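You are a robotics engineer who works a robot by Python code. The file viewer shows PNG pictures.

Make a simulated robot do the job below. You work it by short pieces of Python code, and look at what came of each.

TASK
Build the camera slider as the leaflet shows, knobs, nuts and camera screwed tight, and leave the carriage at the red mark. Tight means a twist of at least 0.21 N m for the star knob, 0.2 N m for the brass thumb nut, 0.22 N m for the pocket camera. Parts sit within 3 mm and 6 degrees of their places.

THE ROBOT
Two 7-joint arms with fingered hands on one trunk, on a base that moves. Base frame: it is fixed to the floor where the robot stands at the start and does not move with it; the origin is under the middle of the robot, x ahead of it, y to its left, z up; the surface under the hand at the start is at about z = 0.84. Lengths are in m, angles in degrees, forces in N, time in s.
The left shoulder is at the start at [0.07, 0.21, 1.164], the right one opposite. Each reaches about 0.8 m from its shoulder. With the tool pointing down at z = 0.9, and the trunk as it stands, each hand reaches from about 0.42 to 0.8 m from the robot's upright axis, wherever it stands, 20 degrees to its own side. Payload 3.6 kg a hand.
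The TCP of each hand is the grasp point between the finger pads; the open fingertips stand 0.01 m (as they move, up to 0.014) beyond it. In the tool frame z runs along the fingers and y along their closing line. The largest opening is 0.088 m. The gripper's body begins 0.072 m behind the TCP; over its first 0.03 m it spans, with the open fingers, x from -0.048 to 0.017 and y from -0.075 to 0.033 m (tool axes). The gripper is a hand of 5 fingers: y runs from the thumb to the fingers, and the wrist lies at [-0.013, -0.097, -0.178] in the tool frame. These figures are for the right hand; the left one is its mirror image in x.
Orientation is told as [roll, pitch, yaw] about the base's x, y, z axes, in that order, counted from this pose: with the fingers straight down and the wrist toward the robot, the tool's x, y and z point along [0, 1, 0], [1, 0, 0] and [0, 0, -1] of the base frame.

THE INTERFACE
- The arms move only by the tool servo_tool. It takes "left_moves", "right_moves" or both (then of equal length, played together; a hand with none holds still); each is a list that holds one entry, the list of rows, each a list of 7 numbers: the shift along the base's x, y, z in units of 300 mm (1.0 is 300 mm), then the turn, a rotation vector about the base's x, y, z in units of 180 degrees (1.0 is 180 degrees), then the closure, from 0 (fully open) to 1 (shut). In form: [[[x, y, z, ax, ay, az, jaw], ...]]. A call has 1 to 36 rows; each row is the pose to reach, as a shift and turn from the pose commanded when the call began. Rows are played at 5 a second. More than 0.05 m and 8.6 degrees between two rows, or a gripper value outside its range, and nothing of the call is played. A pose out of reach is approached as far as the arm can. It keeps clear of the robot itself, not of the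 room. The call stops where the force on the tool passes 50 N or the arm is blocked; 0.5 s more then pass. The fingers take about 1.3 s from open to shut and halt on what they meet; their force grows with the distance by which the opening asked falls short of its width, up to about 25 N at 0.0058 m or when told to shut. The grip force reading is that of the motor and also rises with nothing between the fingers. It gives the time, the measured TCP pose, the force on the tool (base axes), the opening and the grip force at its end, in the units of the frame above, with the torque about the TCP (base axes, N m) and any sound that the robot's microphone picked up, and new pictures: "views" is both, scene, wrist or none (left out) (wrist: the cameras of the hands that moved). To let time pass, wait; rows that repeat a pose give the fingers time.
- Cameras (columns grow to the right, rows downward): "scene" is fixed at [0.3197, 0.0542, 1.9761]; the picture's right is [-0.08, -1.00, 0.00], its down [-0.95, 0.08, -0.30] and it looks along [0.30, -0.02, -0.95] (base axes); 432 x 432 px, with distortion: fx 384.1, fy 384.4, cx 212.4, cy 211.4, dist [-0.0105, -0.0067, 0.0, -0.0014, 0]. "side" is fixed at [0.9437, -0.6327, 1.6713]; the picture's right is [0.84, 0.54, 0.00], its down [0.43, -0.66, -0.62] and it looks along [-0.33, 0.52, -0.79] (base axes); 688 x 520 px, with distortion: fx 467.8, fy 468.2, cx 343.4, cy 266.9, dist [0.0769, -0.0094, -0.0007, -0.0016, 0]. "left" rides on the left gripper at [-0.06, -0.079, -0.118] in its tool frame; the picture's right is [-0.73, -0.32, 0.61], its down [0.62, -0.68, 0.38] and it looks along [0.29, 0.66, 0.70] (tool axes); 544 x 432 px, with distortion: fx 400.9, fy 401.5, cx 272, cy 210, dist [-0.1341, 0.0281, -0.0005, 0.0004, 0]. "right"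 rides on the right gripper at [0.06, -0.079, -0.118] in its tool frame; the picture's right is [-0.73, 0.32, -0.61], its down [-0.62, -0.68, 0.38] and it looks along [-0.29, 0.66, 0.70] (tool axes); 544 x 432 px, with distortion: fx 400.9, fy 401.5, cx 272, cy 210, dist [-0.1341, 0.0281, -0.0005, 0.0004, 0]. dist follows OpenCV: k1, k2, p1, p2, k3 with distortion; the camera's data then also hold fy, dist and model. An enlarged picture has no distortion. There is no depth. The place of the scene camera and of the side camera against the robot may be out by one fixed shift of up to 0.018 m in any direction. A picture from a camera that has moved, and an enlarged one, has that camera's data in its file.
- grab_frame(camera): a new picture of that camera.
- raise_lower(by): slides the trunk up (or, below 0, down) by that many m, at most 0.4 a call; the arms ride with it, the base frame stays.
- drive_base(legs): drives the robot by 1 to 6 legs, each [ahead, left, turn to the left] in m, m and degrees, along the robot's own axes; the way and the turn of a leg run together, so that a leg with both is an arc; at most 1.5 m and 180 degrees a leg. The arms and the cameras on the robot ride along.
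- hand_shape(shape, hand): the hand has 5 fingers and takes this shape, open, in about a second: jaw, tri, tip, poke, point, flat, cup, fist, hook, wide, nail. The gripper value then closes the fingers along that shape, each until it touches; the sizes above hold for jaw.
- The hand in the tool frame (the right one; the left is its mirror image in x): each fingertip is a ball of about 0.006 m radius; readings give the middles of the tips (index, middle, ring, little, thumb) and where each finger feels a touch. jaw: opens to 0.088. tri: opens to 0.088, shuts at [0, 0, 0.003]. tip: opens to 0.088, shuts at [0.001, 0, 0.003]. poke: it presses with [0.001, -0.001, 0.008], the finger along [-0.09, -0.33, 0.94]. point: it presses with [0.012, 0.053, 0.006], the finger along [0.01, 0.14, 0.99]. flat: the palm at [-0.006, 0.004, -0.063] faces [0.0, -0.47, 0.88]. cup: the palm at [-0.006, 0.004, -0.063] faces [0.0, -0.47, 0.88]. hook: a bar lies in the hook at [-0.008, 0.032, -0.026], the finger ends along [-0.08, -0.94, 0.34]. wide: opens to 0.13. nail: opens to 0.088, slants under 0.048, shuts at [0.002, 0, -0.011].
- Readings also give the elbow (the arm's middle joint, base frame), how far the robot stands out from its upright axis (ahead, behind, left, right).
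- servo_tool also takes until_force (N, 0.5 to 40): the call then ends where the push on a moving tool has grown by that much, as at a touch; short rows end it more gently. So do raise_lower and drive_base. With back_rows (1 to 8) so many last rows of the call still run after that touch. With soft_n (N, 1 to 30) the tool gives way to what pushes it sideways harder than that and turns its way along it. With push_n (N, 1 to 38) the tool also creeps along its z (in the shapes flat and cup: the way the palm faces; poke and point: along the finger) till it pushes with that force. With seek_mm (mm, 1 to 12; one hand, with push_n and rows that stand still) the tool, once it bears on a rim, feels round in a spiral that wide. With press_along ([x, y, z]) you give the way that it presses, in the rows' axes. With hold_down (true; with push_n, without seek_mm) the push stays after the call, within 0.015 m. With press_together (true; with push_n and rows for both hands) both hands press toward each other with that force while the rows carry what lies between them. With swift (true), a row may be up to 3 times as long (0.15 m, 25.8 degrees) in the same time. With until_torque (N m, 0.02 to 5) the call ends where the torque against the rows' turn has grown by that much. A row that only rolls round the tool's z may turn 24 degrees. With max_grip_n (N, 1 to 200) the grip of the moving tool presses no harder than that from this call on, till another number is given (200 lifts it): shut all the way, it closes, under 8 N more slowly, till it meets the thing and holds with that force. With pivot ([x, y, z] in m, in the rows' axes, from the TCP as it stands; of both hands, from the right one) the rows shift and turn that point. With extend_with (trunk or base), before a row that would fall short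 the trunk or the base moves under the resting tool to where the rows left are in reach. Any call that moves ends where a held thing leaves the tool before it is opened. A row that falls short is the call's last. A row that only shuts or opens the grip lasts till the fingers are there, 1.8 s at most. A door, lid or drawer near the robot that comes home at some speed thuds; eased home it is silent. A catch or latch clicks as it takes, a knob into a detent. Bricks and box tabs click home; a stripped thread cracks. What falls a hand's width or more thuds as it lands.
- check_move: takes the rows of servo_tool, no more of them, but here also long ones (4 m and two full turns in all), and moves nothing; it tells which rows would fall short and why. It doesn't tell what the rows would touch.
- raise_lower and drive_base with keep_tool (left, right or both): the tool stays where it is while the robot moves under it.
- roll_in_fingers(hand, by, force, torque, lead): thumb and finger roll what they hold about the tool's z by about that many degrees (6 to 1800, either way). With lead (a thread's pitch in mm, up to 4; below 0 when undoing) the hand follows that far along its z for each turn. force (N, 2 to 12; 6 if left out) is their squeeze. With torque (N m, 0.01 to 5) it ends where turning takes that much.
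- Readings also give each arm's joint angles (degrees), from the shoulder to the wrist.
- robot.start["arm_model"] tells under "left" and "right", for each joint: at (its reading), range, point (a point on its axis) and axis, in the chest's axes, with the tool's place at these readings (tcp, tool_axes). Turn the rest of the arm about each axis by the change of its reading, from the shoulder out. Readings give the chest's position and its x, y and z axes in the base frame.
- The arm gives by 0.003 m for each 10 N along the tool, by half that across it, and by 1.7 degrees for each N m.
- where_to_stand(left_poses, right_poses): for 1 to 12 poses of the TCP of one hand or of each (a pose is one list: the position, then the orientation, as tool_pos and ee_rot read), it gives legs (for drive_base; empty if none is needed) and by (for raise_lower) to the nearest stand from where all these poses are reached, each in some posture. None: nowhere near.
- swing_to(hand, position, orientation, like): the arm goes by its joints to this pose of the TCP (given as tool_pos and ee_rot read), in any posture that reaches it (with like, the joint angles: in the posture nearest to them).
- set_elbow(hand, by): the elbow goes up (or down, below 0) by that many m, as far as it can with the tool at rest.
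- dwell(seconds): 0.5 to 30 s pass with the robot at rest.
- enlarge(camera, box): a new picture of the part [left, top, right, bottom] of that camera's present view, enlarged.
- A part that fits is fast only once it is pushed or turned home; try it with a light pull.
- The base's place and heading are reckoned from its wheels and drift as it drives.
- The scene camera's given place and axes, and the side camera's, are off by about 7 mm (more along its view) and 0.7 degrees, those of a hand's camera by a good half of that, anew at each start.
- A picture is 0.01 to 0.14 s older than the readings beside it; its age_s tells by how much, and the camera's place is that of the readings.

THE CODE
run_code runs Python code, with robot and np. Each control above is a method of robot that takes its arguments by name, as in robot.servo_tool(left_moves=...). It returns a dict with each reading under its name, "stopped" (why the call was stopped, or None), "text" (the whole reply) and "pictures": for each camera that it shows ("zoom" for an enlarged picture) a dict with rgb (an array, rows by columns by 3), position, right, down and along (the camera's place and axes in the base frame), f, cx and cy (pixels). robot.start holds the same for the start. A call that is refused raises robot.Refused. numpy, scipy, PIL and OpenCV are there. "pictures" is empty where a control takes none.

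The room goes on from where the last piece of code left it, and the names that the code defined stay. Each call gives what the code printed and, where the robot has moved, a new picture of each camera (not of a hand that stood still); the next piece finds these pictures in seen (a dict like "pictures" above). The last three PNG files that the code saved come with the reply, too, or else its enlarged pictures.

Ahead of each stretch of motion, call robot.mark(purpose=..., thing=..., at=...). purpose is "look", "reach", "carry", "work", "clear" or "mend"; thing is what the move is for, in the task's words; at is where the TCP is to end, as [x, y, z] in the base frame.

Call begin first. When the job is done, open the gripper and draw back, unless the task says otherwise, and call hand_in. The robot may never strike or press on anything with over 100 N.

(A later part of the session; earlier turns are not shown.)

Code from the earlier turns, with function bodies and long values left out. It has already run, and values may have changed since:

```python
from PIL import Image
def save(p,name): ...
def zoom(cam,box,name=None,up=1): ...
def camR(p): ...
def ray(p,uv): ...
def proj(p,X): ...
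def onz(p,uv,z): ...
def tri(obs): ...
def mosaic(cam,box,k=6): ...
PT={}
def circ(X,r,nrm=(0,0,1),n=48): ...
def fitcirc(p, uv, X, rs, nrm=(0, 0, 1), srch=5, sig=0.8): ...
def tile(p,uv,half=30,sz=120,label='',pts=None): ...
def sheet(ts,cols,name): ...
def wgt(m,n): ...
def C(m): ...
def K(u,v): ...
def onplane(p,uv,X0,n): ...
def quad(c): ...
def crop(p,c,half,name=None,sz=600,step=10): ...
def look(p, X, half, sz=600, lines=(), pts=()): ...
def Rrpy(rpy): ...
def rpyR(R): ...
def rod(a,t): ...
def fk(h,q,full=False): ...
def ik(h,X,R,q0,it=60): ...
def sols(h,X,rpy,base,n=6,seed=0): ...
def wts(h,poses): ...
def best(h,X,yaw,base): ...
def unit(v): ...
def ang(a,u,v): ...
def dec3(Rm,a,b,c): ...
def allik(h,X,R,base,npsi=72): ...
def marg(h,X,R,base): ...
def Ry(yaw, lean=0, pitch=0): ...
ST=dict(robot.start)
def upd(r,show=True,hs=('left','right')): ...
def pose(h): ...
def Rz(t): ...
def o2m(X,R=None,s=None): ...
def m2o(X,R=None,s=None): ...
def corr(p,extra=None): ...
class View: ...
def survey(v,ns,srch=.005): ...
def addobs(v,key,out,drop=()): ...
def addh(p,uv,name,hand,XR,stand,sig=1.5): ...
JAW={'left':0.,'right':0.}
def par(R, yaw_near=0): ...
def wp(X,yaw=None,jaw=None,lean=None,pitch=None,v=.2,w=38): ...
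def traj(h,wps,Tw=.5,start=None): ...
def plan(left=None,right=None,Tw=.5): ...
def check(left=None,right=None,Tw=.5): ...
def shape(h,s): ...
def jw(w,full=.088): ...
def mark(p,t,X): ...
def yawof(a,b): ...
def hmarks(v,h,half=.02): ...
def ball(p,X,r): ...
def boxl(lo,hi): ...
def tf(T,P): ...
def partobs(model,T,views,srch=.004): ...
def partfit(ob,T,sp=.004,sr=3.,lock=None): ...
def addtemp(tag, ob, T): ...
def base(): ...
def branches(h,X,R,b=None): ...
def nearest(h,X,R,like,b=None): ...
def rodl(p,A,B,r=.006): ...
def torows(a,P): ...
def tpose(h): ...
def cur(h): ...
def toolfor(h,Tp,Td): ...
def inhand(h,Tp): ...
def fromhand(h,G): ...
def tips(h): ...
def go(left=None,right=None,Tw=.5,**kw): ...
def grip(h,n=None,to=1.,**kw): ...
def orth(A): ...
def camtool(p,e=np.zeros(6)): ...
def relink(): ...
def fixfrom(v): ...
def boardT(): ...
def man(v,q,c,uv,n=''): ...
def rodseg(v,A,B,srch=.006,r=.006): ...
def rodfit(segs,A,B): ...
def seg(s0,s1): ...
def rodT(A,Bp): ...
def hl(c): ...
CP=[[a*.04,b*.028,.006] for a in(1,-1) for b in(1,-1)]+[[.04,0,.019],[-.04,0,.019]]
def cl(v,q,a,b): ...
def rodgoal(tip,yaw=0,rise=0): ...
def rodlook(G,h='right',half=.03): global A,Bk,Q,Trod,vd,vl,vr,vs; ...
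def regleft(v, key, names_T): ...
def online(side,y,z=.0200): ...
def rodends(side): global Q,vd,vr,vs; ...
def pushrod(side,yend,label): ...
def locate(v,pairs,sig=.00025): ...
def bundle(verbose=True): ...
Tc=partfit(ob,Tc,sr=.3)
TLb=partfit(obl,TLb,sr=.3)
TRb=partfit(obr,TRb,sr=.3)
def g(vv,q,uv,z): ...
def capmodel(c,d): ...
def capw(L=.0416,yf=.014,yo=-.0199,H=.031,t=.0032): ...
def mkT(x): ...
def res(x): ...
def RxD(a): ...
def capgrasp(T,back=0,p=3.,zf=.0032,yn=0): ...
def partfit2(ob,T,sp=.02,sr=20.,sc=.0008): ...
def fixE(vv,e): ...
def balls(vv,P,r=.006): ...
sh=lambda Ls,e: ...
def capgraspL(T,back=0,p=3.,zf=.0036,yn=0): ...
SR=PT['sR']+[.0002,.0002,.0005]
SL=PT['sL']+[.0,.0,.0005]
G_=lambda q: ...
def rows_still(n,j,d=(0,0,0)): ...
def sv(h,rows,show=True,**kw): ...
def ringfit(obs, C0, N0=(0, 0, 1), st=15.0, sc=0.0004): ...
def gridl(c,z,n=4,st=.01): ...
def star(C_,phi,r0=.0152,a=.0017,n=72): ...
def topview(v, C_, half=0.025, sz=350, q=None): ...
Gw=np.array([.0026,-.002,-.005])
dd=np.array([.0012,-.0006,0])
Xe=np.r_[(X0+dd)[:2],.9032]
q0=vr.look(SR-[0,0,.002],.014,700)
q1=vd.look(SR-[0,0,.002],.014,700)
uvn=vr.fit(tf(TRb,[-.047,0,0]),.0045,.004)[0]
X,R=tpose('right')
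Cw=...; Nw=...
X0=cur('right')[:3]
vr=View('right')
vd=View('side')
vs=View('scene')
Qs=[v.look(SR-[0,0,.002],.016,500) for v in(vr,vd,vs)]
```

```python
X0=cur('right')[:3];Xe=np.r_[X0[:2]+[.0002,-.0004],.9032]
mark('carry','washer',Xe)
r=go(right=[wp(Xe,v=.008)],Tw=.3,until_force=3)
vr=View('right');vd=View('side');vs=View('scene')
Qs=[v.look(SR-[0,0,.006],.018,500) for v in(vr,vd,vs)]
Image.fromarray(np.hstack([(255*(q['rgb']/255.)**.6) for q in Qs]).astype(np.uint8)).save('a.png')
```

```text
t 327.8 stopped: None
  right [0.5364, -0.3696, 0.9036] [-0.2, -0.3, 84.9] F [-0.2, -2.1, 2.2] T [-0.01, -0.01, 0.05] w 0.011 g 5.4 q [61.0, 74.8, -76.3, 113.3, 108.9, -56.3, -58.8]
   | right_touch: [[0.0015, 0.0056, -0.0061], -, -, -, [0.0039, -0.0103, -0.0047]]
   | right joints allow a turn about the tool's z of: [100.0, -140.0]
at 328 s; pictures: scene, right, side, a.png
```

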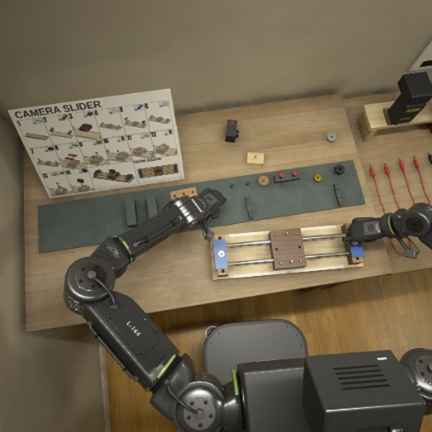

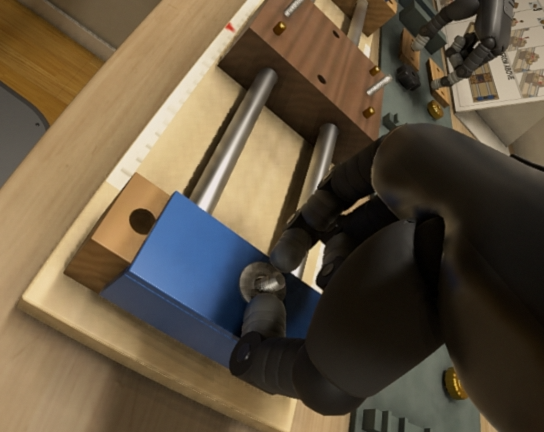

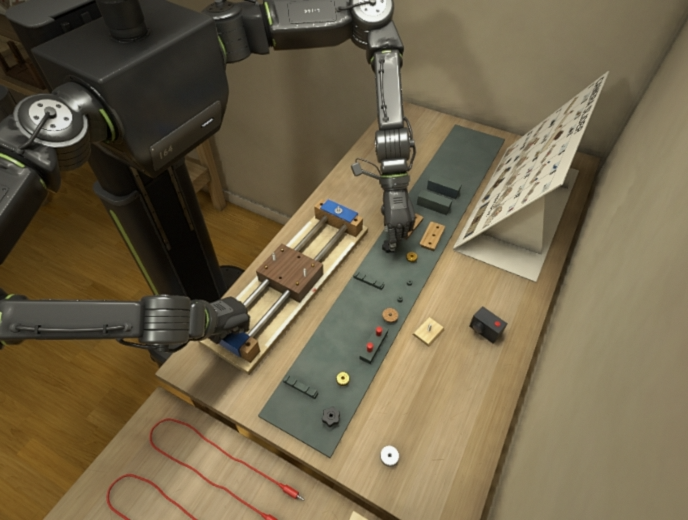

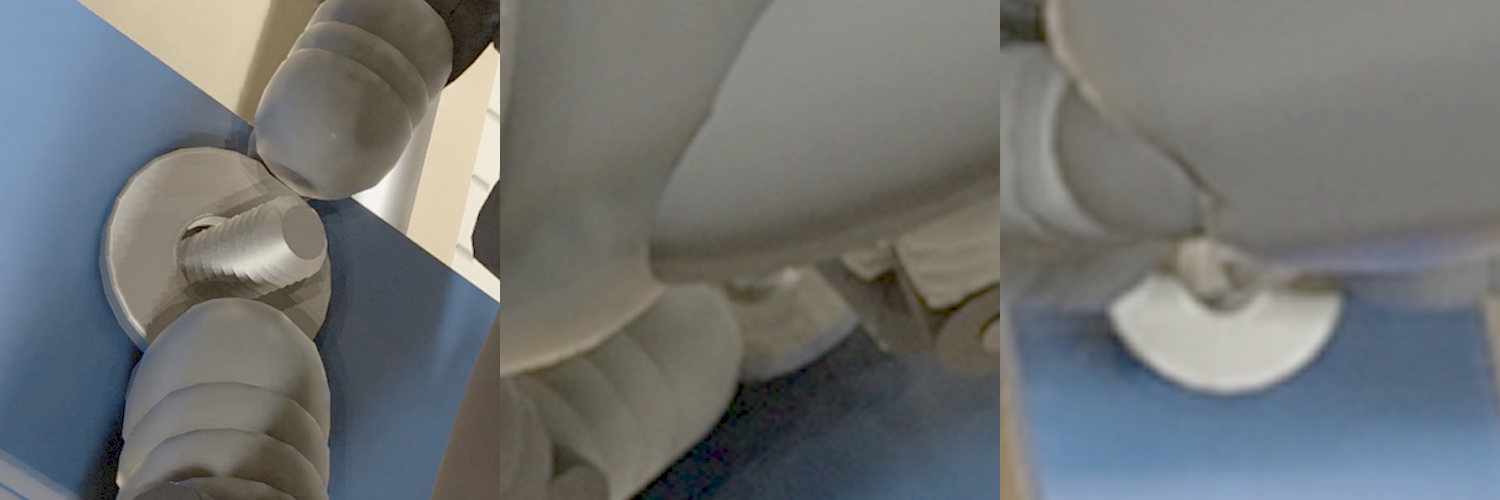

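```python
X0=cur('right')[:3]
mark('clear','washer',X0+[0,0,.035])
JAW['right']=jw(.011)
r=go(right=[wp(X0+[0,-.0003,.0002],v=.001,jaw=jw(.026)),wp(X0+[0,0,.035],v=.06)],Tw=.3,show=False)
vr=View('right');vd=View('side');vs=View('scene')
Qs=[v.look(SR-[0,0,.008],.022,400,lines=[circ(np.r_[SR[:2],.9063],.009)]) for v in(vr,vd,vs)]
Image.fromarray(np.hstack([G_(q) for q in Qs]).astype(np.uint8)).save('c.png')
mark('reach','star knob',PT['knobR']+[0,0,.02])
shape('right','tip')
vl=View('left');u=vl.fit(PT['knobL'],.0032,.003)[0];print('knobL seen at',onz(vl.c(),u,PT['knobL'][2])-PT['knobL']);locate(vl,[(PT['knobL'],u)])
XKL=PT['knobL']+[0,0,-.0033];XKR=PT['knobR']+[0,0,.018]
WR=[wp(XKR+[-.06,0,.05],yaw=40,jaw=jw(.042),v=.14),wp(XKR,yaw=26,lean=0,pitch=0,v=.08)]
WL=[wp(XKL,v=.02)]
check(left=WL,right=WR)
r=go(left=WL,right=WR,Tw=.4)
vl=View('left');vr=View('right')
for v,n in((vl,'knobL'),(vr,'knobR')):
    u=v.fit(PT[n],.0032,.003)[0];locate(v,[(PT[n],u)]);X,R=tpose(v.cam);print(n,'in tool',R.T@(PT[n]-X)*1e3)
Image.fromarray(np.hstack([G_(v.look(PT[n],.035,700,lines=[star(PT[n],ph,.0149,.0017)]+balls(v,tips(v.cam)[[0,4]]))) for v,n,ph in((vl,'knobL',-18),(vr,'knobR',-4))]).astype(np.uint8)).save('a.png')
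```

```text
right tip 0.0823 [[-0.0001, 0.0483, 0.002], [-0.0073, -0.003, -0.0395], [-0.0218, -0.0049, -0.0476], [-0.0309, -0.0076, -0.0524], [0.0003, -0.0489, 0.0022]]
knobL seen at [-0.0001 -0.0003  0.    ]
res mm [[-0.02, 0.02]]
left true-read [ 0.8  0.1 -1.9] true [0.6669 0.0137 0.8852]
14 rows: every row is in reach
left fingertips at the last pose, as now bent (base frame): [[0.684, -0.005, 0.856], [0.669, 0.022, 0.899], [0.678, 0.034, 0.907], [0.685, 0.041, 0.912], [0.648, 0.035, 0.858]]
right fingertips at the last pose, as now bent (base frame): [[0.816, -0.368, 0.877], [0.773, -0.397, 0.92], [0.777, -0.41, 0.927], [0.78, -0.42, 0.932], [0.728, -0.41, 0.878]]
t 334.5 stopped: None
  left [0.6666, 0.0141, 0.8609] [-0.1, -0.3, -48.1] F [-0.4, 0.0, -0.8] T [0.0, 0.0, -0.04] w 0.0412 g 0.1 q [93.1, 44.8, -121.8, 98.9, 78.2, -23.5, 13.4]
  right [0.7723, -0.3895, 0.8787] [0.3, 0.0, 26.0] F [0.2, -1.2, -0.4] T [-0.04, 0.04, 0.02] w 0.0416 g 0.1 q [67.9, 46.7, -77.4, 72.9, 77.5, -45.0, -1.1]
   | left joints allow a turn about the tool's z of: [0.0, 0.0]
   | right joints allow a turn about the tool's z of: [120.0, -50.0]
res mm [[0.05, 0.05]]
left true-read [-0.3  1.1 -0.2] true [0.6663 0.0152 0.8607]
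knobL in tool [-0.1299  0.3185 -2.1084]
res mm [[0.01, -0.03]]
right true-read [-1.   2.  -0.4] true [ 0.7713 -0.3875  0.8783]
knobR in tool [-2.4015  1.2007 15.5237]
at 335 s; pictures: scene, right, left, side, c.png, a.png
```

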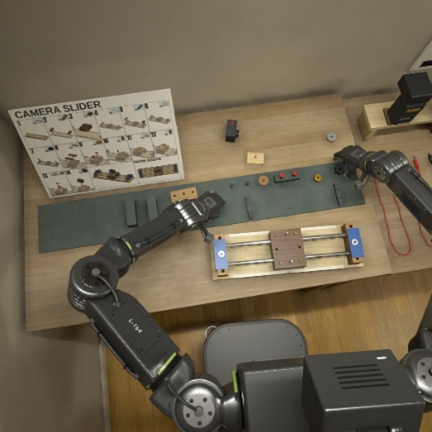

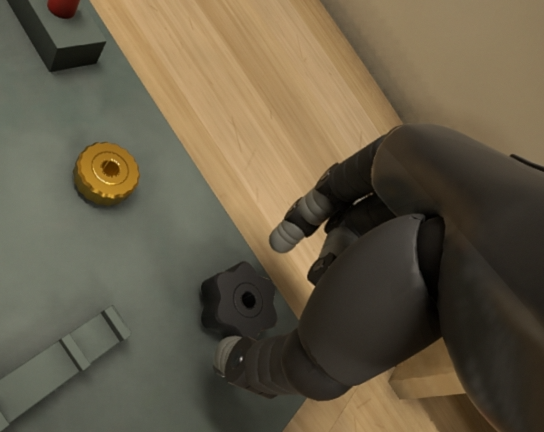

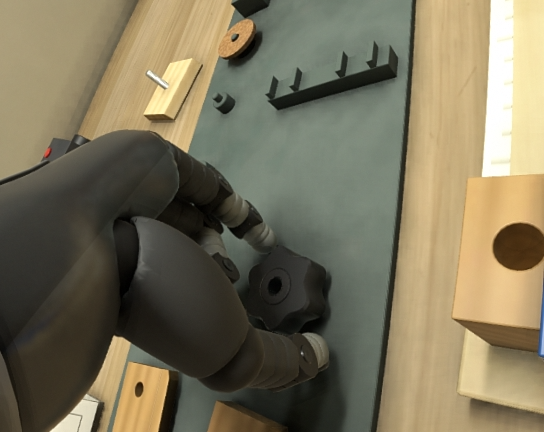

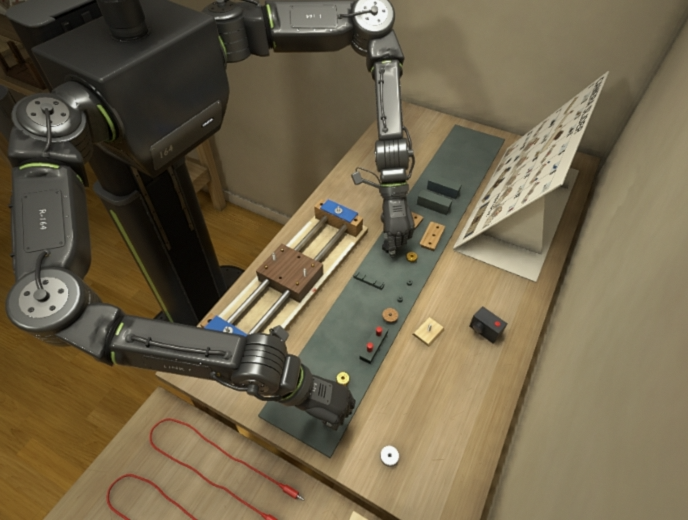

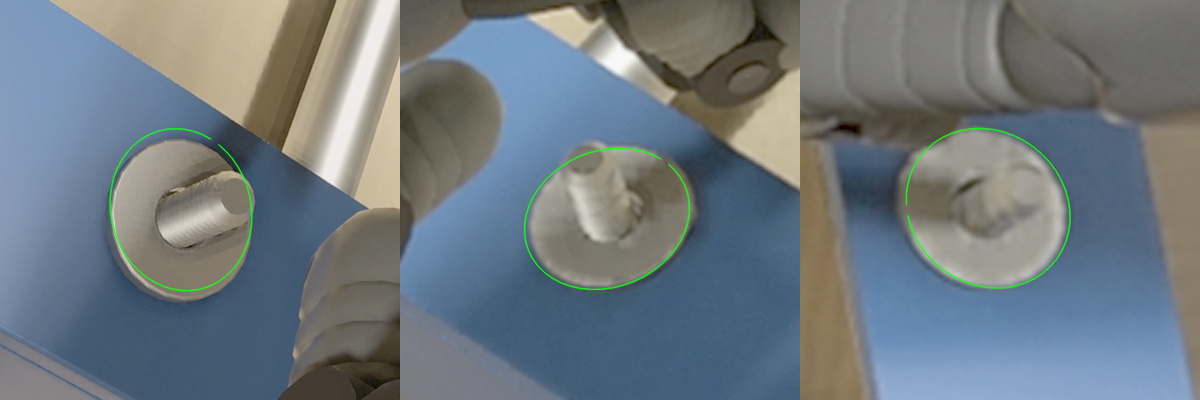

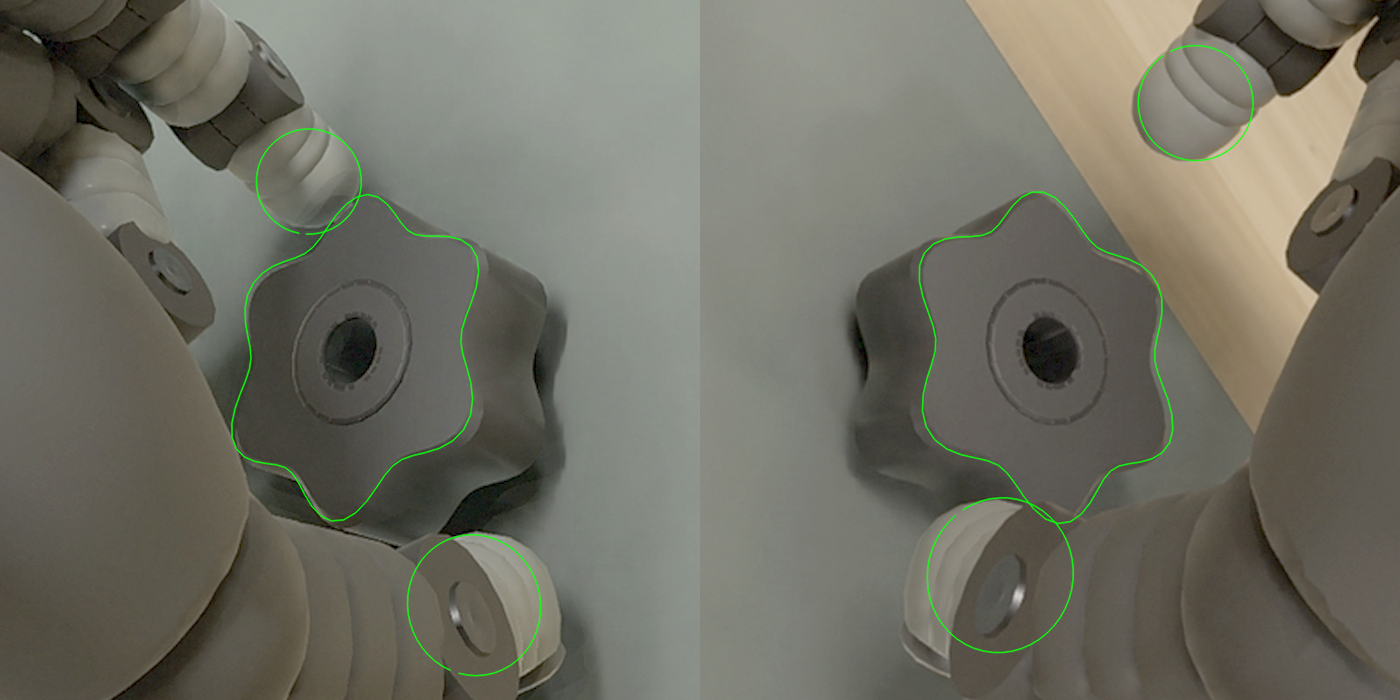

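```python
XKR=PT['knobR']+[0,0,-.003]-Ry(26)@np.array([.0005,0,0])
mark('reach','star knob',XKR)
r=go(right=[wp(XKR,v=.035,jaw=jw(.039))],Tw=.4,show=False)
vr=View('right');n='knobR';u=vr.fit(PT[n],.0032,.003)[0];locate(vr,[(PT[n],u)]);X,R=tpose('right');e=R.T@(PT[n]-X);print(n,'in tool',e*1e3)
if np.abs(e[:2]).max()<.0025:
    r=robot.servo_tool(left_moves=rows_still(1,1.),right_moves=rows_still(1,1.),views='none',max_grip_n=8);JAW['left']=JAW['right']=1.;upd(r)
    print(ST['left_fingertips'],ST['right_fingertips'])
vl=View('left');vr=View('right')
Image.fromarray(np.hstack([G_(v.look(PT[n],.035,700,lines=[star(PT[n],ph,.0149,.0017)])) for v,n,ph in((vl,'knobL',-18),(vr,'knobR',-4))]).astype(np.uint8)).save('a.png')
```

```text
res mm [[0.05, -0.03]]
right true-read [-1.3  0.6 -0.8] true [ 0.7742 -0.3904  0.8603]
knobR in tool [ 1.4934 -0.1909 -2.4825]
t 337.7 stopped: None
  left [0.6666, 0.0141, 0.8608] [-0.1, -0.3, -48.1] F [-0.5, 0.2, 0.4] T [-0.01, 0.04, 0.0] w 0.0252 g 7.9 q [93.1, 44.8, -121.8, 98.8, 78.2, -23.5, 13.4]
  right [0.7755, -0.391, 0.861] [0.2, 0.1, 26.0] F [0.3, 0.3, -0.1] T [0.02, -0.02, -0.03] w 0.0256 g 7.6 q [67.4, 45.6, -79.5, 69.8, 79.3, -42.2, -3.2]
   | left_mean force: [0.15, -0.08, 0.17]
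   | left_touch: [[-0.0007, 0.0155, 0.0027], -, -, -, [-0.0007, -0.016, 0.003]]
   | right_mean force: [-0.06, 0.04, 0.23]
   | right_touch: [[0.0008, 0.0146, 0.0029], -, -, -, [0.0013, -0.0149, 0.0014]]
   | left joints allow a turn about the tool's z of: [0.0, 0.0]
   | right joints allow a turn about the tool's z of: [120.0, -40.0]
[[-0.0013, 0.0189, 0.0028], [0.0071, -0.0026, -0.046], [0.021, -0.0057, -0.0506], [0.0304, -0.0067, -0.0558], [-0.0002, -0.0202, 0.0028]] [[-0.0005, 0.0187, 0.0025], [-0.0071, -0.0033, -0.0457], [-0.0212, -0.0054, -0.0519], [-0.0302, -0.0057, -0.0569], [0.0003, -0.0193, 0.0017]]
at 338 s; pictures: scene, right, left, side, a.png
```

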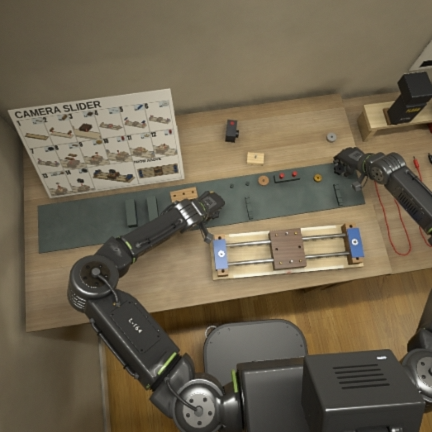

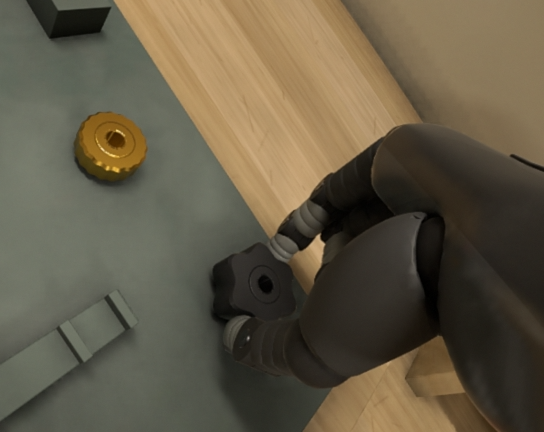

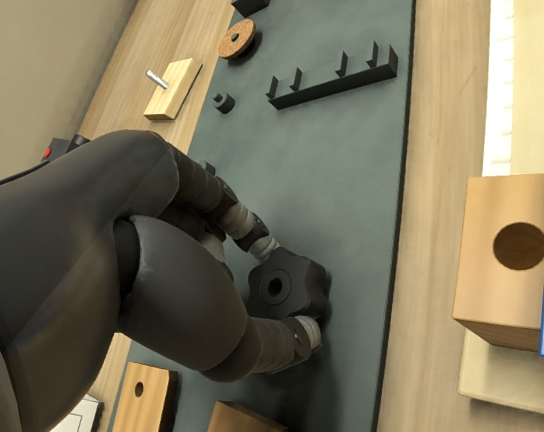

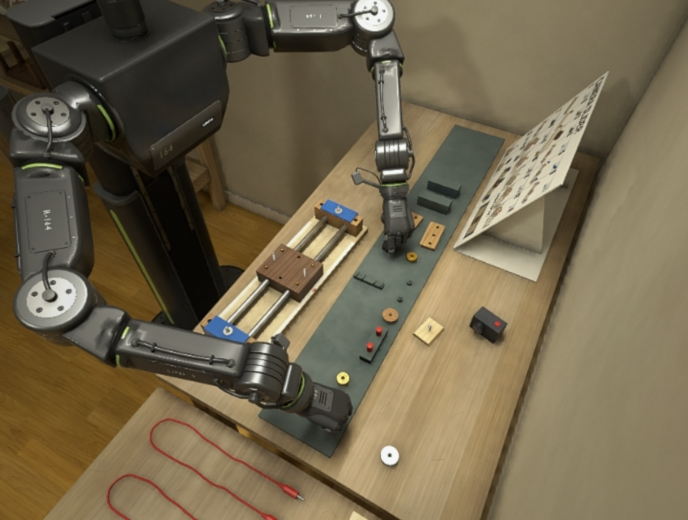

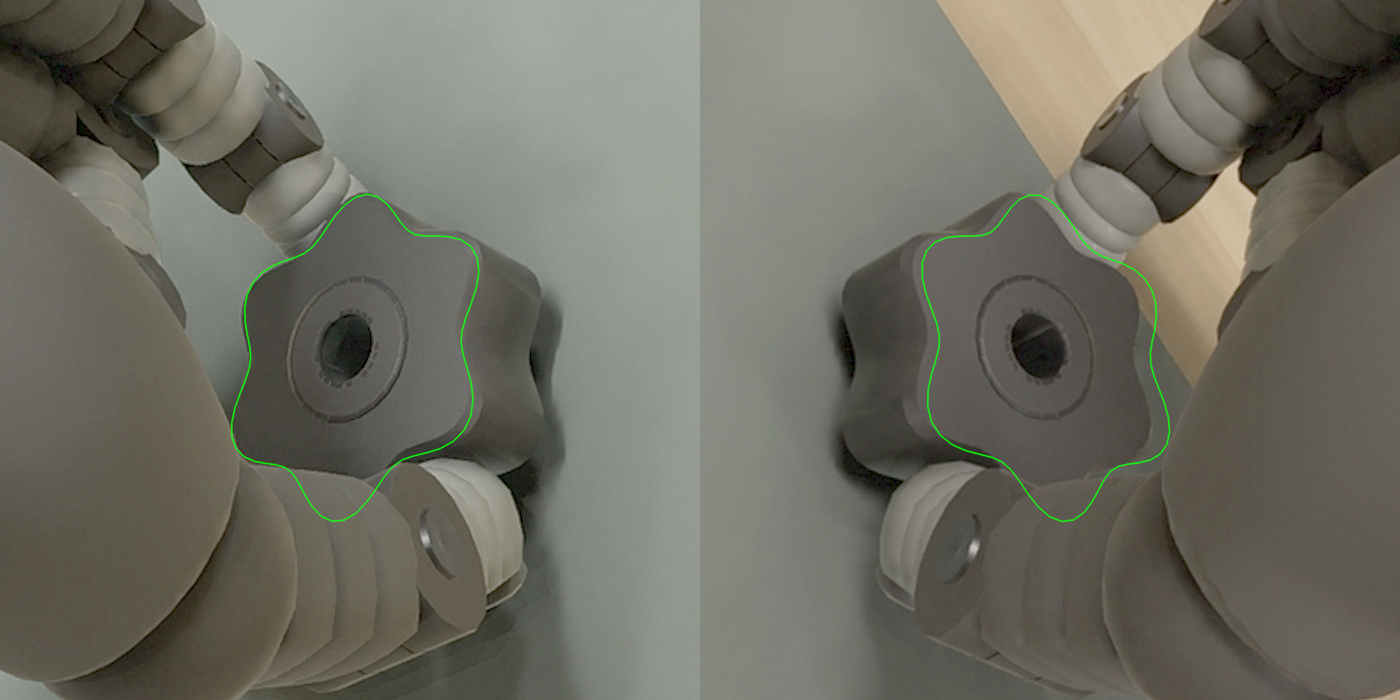

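```python
GK={}
for v,n in((vl,'knobL'),(vr,'knobR')):
    X,R=camtool(v.virt);u=v.fit(PT[n],.0032,.003)[0];c=v.c();h=v.cam
    zt=-.0022 if h=='left' else -.0024
    P_=onplane(c,u,X+R[:,2]*zt,R[:,2]);GK[h]=R.T@(P_-X);print(h,GK[h]*1e3)
KH=.0173
Wd={}
for h,S_,yw in(('left',SL,-85),('right',SR,85)):
    X0=cur(h)[:3];Xq=S_+[0,0,.006+KH]-Ry(yw)@GK[h]
    Wd[h]=[wp(X0+[0,0,.035],v=.08),wp(X0*.6+Xq*.4+[0,0,.062],yaw=(cur(h)[3]+yw)/2,v=.13),wp(Xq+[.015,0,.018],yaw=yw,lean=0,pitch=0,v=.13),wp(Xq,v=.05)]
check(**Wd)
mark('carry','star knob',Wd['left'][-1]['X'])
r=go(Tw=.4,**Wd)
vl=View('left');vr=View('right');vd=View('side');vs=View('scene')
ims=[];QK={}
for v,S_ in((vl,SL),(vr,SR)):
    X,R=tpose(v.cam);K_=X+R@GK[v.cam];L_=[circ(K_,.007),circ(K_,.0032),circ(S_,.002),circ(np.r_[S_[:2],.9063],.009)]
    QK[v.cam]=[w.look(K_-[0,0,.014],.03,500,lines=L_) for w in(v,vd,vs)];ims+=[G_(q).astype(np.uint8) for q in QK[v.cam]]
sheet(ims,3,'a.png')
```

```text
left [-0.0809 -0.0877 -2.2   ]
right [ 2.389   0.0356 -2.4   ]
17 rows: every row is in reach
left fingertips at the last pose, as now bent (base frame): [[0.533, -0.01, 0.936], [0.539, 0.012, 0.985], [0.553, 0.016, 0.99], [0.562, 0.018, 0.995], [0.531, 0.028, 0.936]]
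right fingertips at the last pose, as now bent (base frame): [[0.534, -0.354, 0.936], [0.539, -0.376, 0.985], [0.553, -0.38, 0.99], [0.562, -0.381, 0.996], [0.531, -0.392, 0.937]]
t 341.3 stopped: None
  left [0.5316, 0.0076, 0.9378] [0.1, 0.1, -85.2] F [0.1, -0.5, -0.4] T [-0.03, -0.04, -0.01] w 0.0251 g 8.7 q [98.2, 60.3, -113.6, 122.1, 105.5, -41.1, -35.1]
  right [0.5329, -0.3735, 0.939] [-0.4, 0.1, 85.0] F [-1.3, 0.1, -0.7] T [0.0, -0.01, 0.03] w 0.0245 g 8.5 q [61.3, 76.8, -70.6, 116.1, 110.1, -61.0, -55.7]
   | left_touch: [[-0.0003, 0.0143, 0.003], -, -, -, [-0.0007, -0.0167, 0.0035]]
   | right_touch: [[0.0014, 0.0158, 0.0023], -, -, -, [0.0008, -0.0152, 0.0025]]
   | left joints allow a turn about the tool's z of: [160.0, -170.0]
   | right joints allow a turn about the tool's z of: [90.0, -90.0]
at 341 s; pictures: scene, right, left, side, a.png
```

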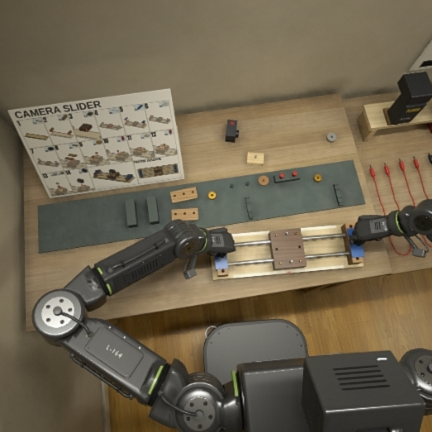

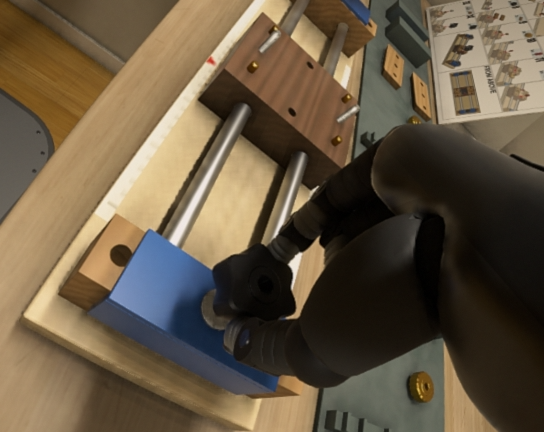

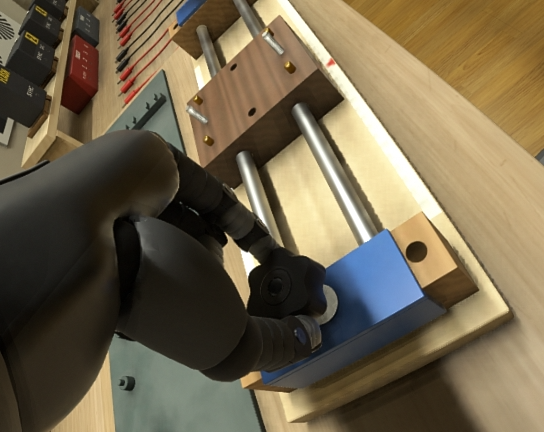

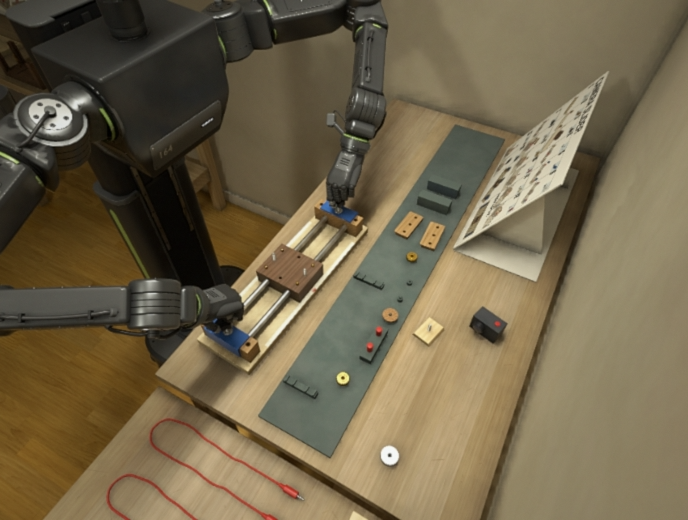

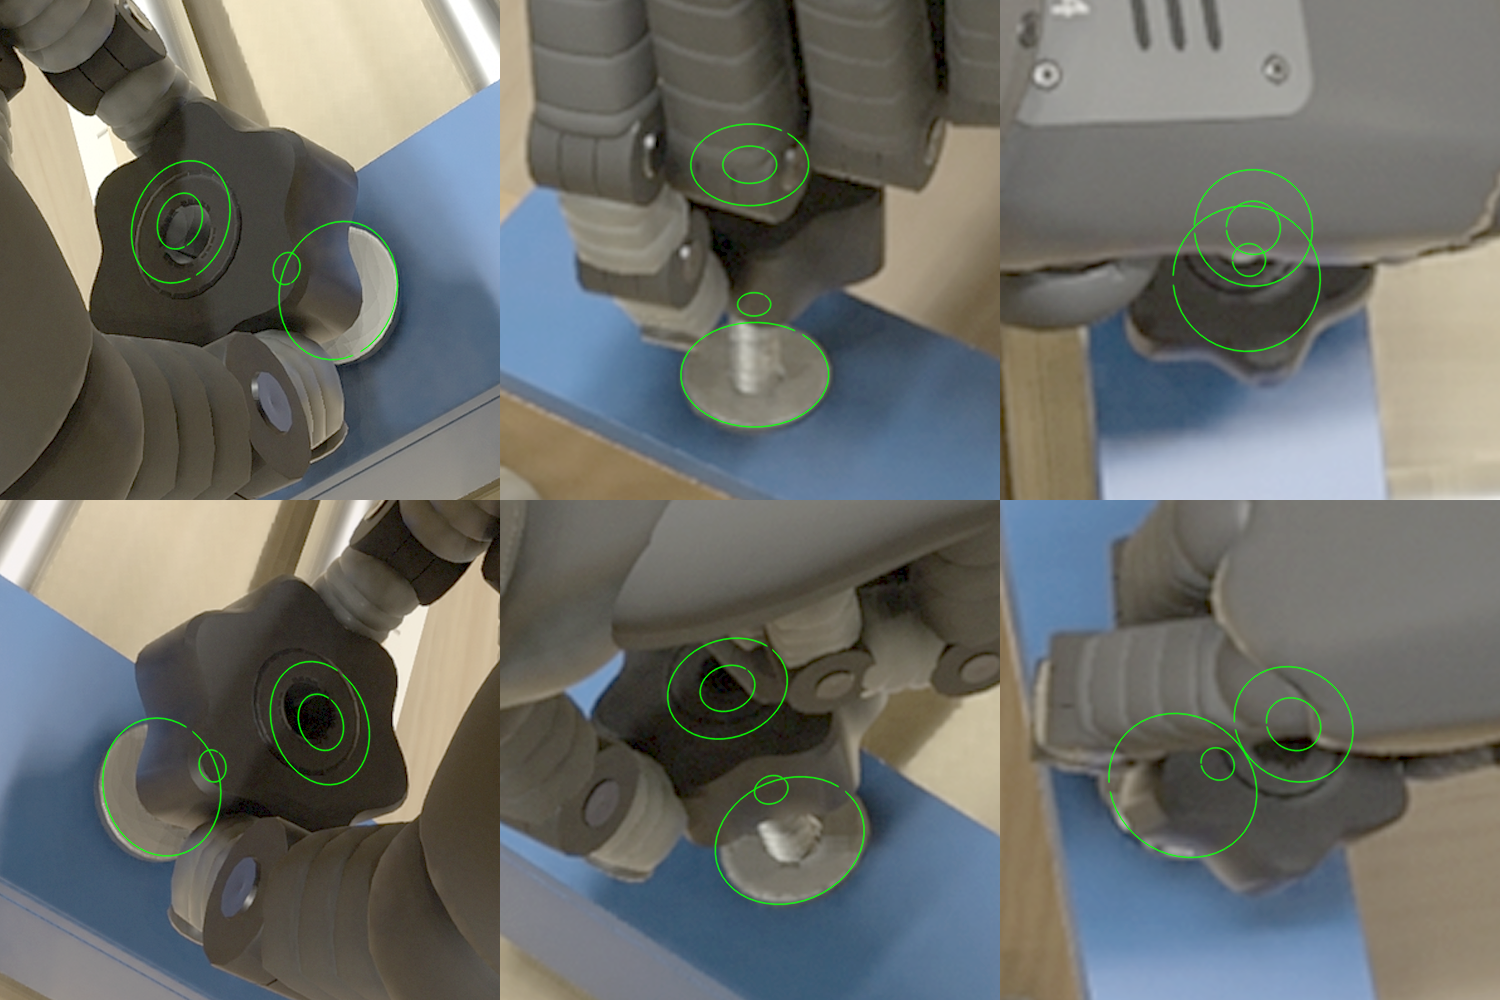

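```python
print(CP)
HC={s_:tf(Tc,[0,s_*.033,0]) for s_ in(1,-1)}
for s_ in HC:
    u1=vd.fit(HC[s_],.0035,.003)[0];u2=vs.fit(HC[s_],.0035,.003)[0];print('car hole side',(onz(vd.c(),u1,HC[s_][2])-HC[s_])*1e3,'scene',(onz(vs.c(),u2,HC[s_][2])-HC[s_])*1e3)
for v,Tb,S_ in((vl,TLb,SL),(vr,TRb,SR)):
    P_=[(tf(Tb,[-.047,0,0]),.0045),(HC[1],.0035),(HC[-1],.0035)]
    locate(v,[(p,v.fit(p,r_,.003)[0]) for p,r_ in P_ if v.inside(p,8) and not (v.cam=='right' and p is HC[1] and False)])
    X,R=tpose(v.cam);K_=X+R@GK[v.cam];u=v.fit(K_,.0032,.002)[0];K2=onplane(v.c(),u,K_,R[:,2]);print(v.cam,'top-stud',(K_-S_)*1e3,(K2-S_)*1e3,'bottom',(K2+R[:,2]*KH-S_)*1e3)
```

```text
[[0.04, 0.028, 0.006], [0.04, -0.028, 0.006], [-0.04, 0.028, 0.006], [-0.04, -0.028, 0.006], [0.04, 0, 0.019], [-0.04, 0, 0.019]]
car hole side [-0.0526 -0.0337  0.    ] scene [-0.1526  0.0272  0.    ]
car hole side [0.1529 0.0048 0.    ] scene [0.1733 0.1319 0.    ]
res mm [[0.09, -0.02], [-0.11, 0.1], [-0.0, -0.12]]
left true-read [0.7 0.9 0.2] true [0.5323 0.0085 0.938 ]
left top-stud [-0.3312  1.1061 22.0689] [-0.6691  1.3261 22.0688] bottom [-0.6288  1.3841  4.7689]
res mm [[0.16, 0.01], [0.05, 0.01], [-0.16, -0.09]]
right true-read [-1.1  2.8 -0.5] true [ 0.5318 -0.3707  0.9385]
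right top-stud [-2.0302  1.7692 22.808 ] [-1.9164  1.5174 22.8092] bottom [-1.8261  1.4775  5.5095]
at 341 s; pictures: 1076_zoom.png, 1077_zoom.png, 1078_zoom.png
```

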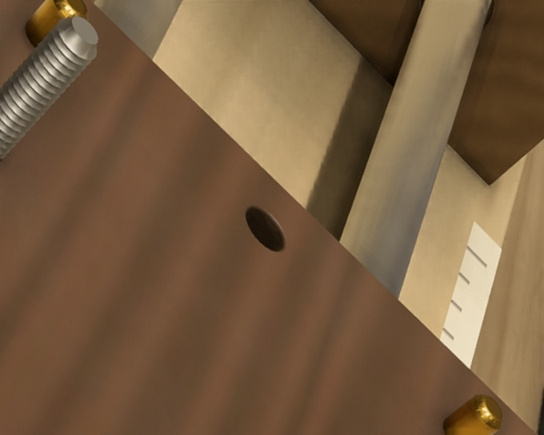

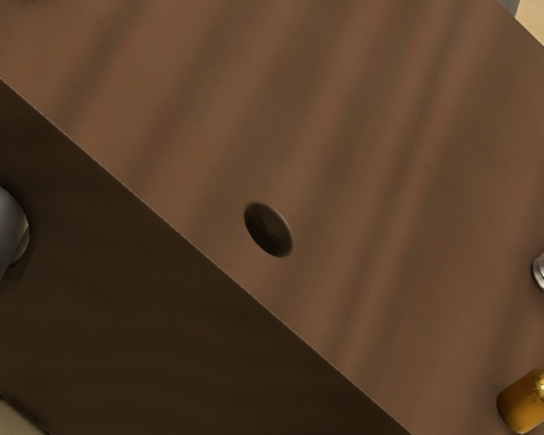

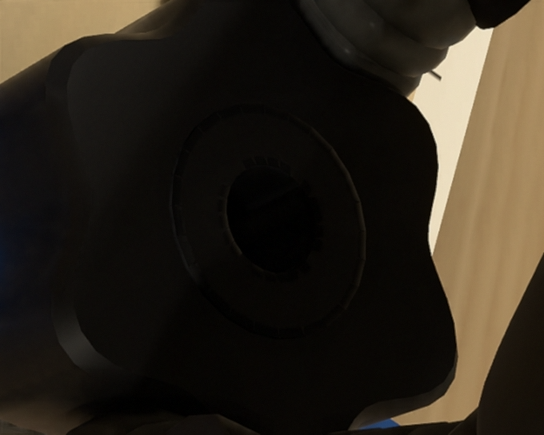

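```python
XL0=cur('left')[:3]+[.0005,-.0012,-.002];XR0=cur('right')[:3]+[.0019,-.0016,-.002]
mark('carry','star knob',XL0+[0,0,-.005])
r=go(left=[wp(XL0,v=.01)],right=[wp(XR0,v=.01)],Tw=.3,show=False)
def knobchk(h,Tb,S_):
    v=View(h);P_=[(tf(Tb,[-.047,0,0]),.0045),(HC[1],.0035),(HC[-1],.0035)]
    locate(v,[(p,v.fit(p,r_,.003)[0]) for p,r_ in P_ if v.inside(p,8)])
    X,R=tpose(h);K_=X+R@GK[h];print(h,'bottom-stud',(K_+R[:,2]*KH-S_)*1e3);return v,K_,K_+R[:,2]*KH-S_
vl,K_,e=knobchk('left',TLb,SL)
X0=cur('left')[:3]
r=go(left=[wp(X0-[e[0]*.7,e[1]*.7,.002],v=.008),wp(X0-[e[0]*.7,e[1]*.7,.012],v=.008)],Tw=.2,until_force=3)
vl,K_,e=knobchk('left',TLb,SL);vd=View('side');vs=View('scene')
Image.fromarray(np.hstack([(255*(w.look(K_-[0,0,.012],.028,500)['rgb']/255.)**.6) for w in(vl,vd,vs)]).astype(np.uint8)).save('a.png')
```

```text
res mm [[-0.08, -0.04], [-0.01, 0.13], [0.13, -0.07]]
left true-read [ 0.4  0.1 -0.4] true [0.5323 0.0071 0.9371]
left bottom-stud [-0.2825 -0.3287  3.9231]
t 345.4 stopped: stopped in row 9 (left hand): the force on the tool changed by as much as was asked; the commanded pose now lies on the row's line, as far along as the tool got
  left [0.5334, 0.0062, 0.9253] [0.1, 0.1, -85.2] F [1.2, -0.8, -1.8] T [0.01, -0.02, -0.01] w 0.0254 g 8.0 q [96.3, 59.4, -114.0, 121.2, 104.1, -39.6, -35.3]
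   | left_touch: [[0.0001, 0.0147, 0.0025], -, -, -, [-0.0018, -0.0157, 0.0017]]
   | right_touch: [[0.0014, 0.0148, 0.0029], -, -, -, [-0.0004, -0.0151, 0.004]]
   | left joints allow a turn about the tool's z of: [160.0, -170.0]
   | stopped in row 9 (left hand): the force on the tool changed by as much as was asked; the commanded pose now lies on the row's line, as far along as the tool got
res mm [[0.0, -0.16], [-0.06, 0.14], [0.1, -0.04]]
left true-read [ 0.2  0.7 -1.1] true [0.5336 0.0069 0.9242]
left bottom-stud [ 0.9468 -0.4827 -9.0263]
at 345 s; pictures: scene, left, side, a.png
```

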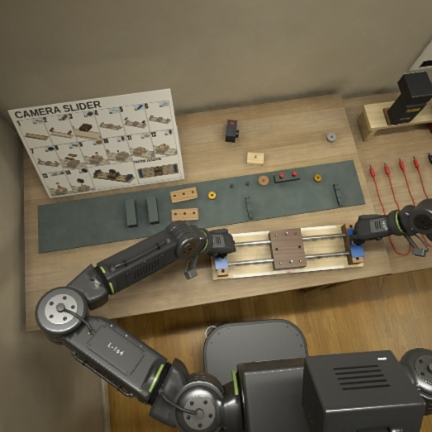

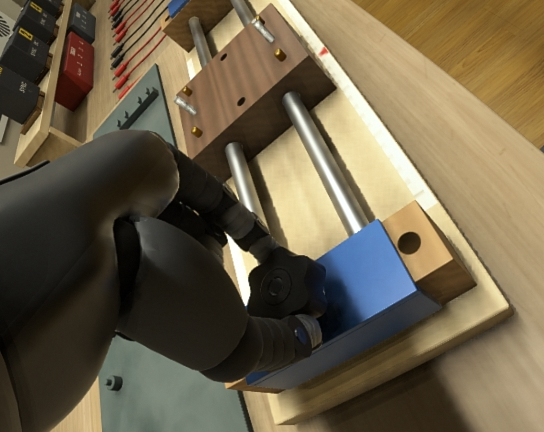

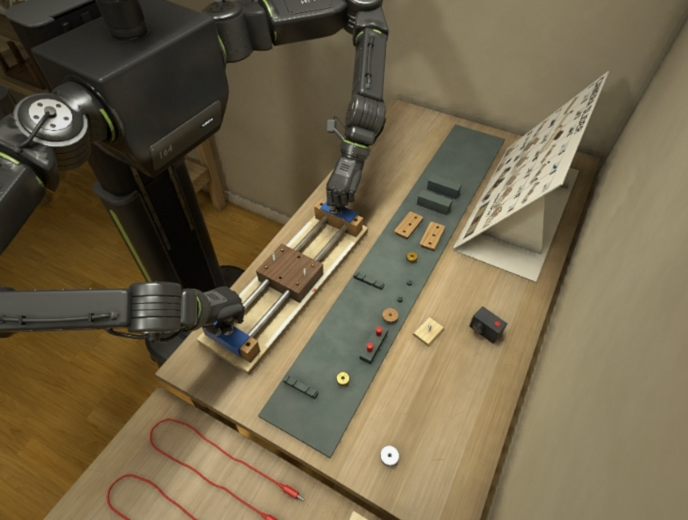

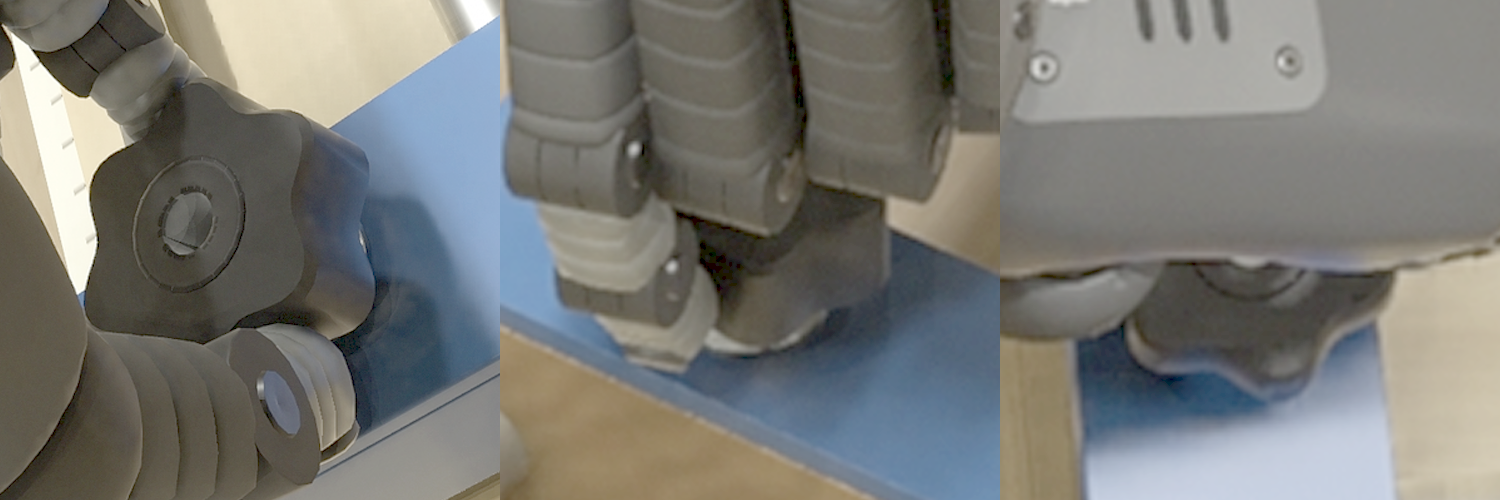

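```python
mark('work','star knob',cur('left')[:3]-[0,0,.003])
r=robot.roll_in_fingers(hand='left',by=1440,lead=1.0,torque=.28,force=8);upd(r,True,('left',))
print(r['text'][-600:])
vl,K_,e=knobchk('left',TLb,SL);vd=View('side');vs=View('scene')
Image.fromarray(np.hstack([(255*(w.look(np.r_[SL[:2],.915],.028,500)['rgb']/255.)**.6) for w in(vl,vd,vs)]).astype(np.uint8)).save('a.png')
```

```text
t 404.7 stopped: None
  left [0.5332, 0.0066, 0.9213] [0.1, 0.1, -85.2] F [0.3, 0.2, 0.5] T [-0.01, 0.01, 0.0] w 0.0297 g 0.2 q [96.0, 59.4, -114.1, 121.1, 103.8, -39.3, -35.3]
   | right_touch: [[0.0005, 0.0153, 0.0032], -, -, -, [0.0014, -0.0151, 0.0026]]
   | fingers rolled: 1094.0
   | strokes: 30
, 0.0029], [-0.0067, -0.0021, -0.0489], [-0.0209, -0.0037, -0.0552], [-0.0314, -0.0054, -0.0582], [-0.0004, -0.0193, 0.0023]]
right_touch: [[0.0005, 0.0153, 0.0032], -, -, -, [0.0014, -0.0151, 0.0026]]
right_joint angles: [61.0, 76.5, -70.7, 115.4, 110.2, -61.0, -56.4]
right_elbow: [0.2859, -0.6274, 1.1485]
trunk travel left (down, up): [-0.722, 0.218]
robot x, y, heading: [0.1305, -0.1259, 0.0]
stands out: [0.461, 0.267, 0.532, 0.571]
chest position: [0.1317, -0.124, 1.1865]
chest axes: [[1.0, -0.0035, -0.0023], [0.0035, 1.0, 0.0004], [0.0023, -0.0004, 1.0]]
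fingers rolled: 1094.0
strokes: 30
res mm [[-0.07, -0.04], [-0.02, 0.07], [0.09, -0.07]]
left true-read [-0.1  0.4  0.4] true [0.5331 0.007  0.9217]
left bottom-stud [  0.4998  -0.409  -11.489 ]
at 405 s; pictures: scene, left, side, a.png
```

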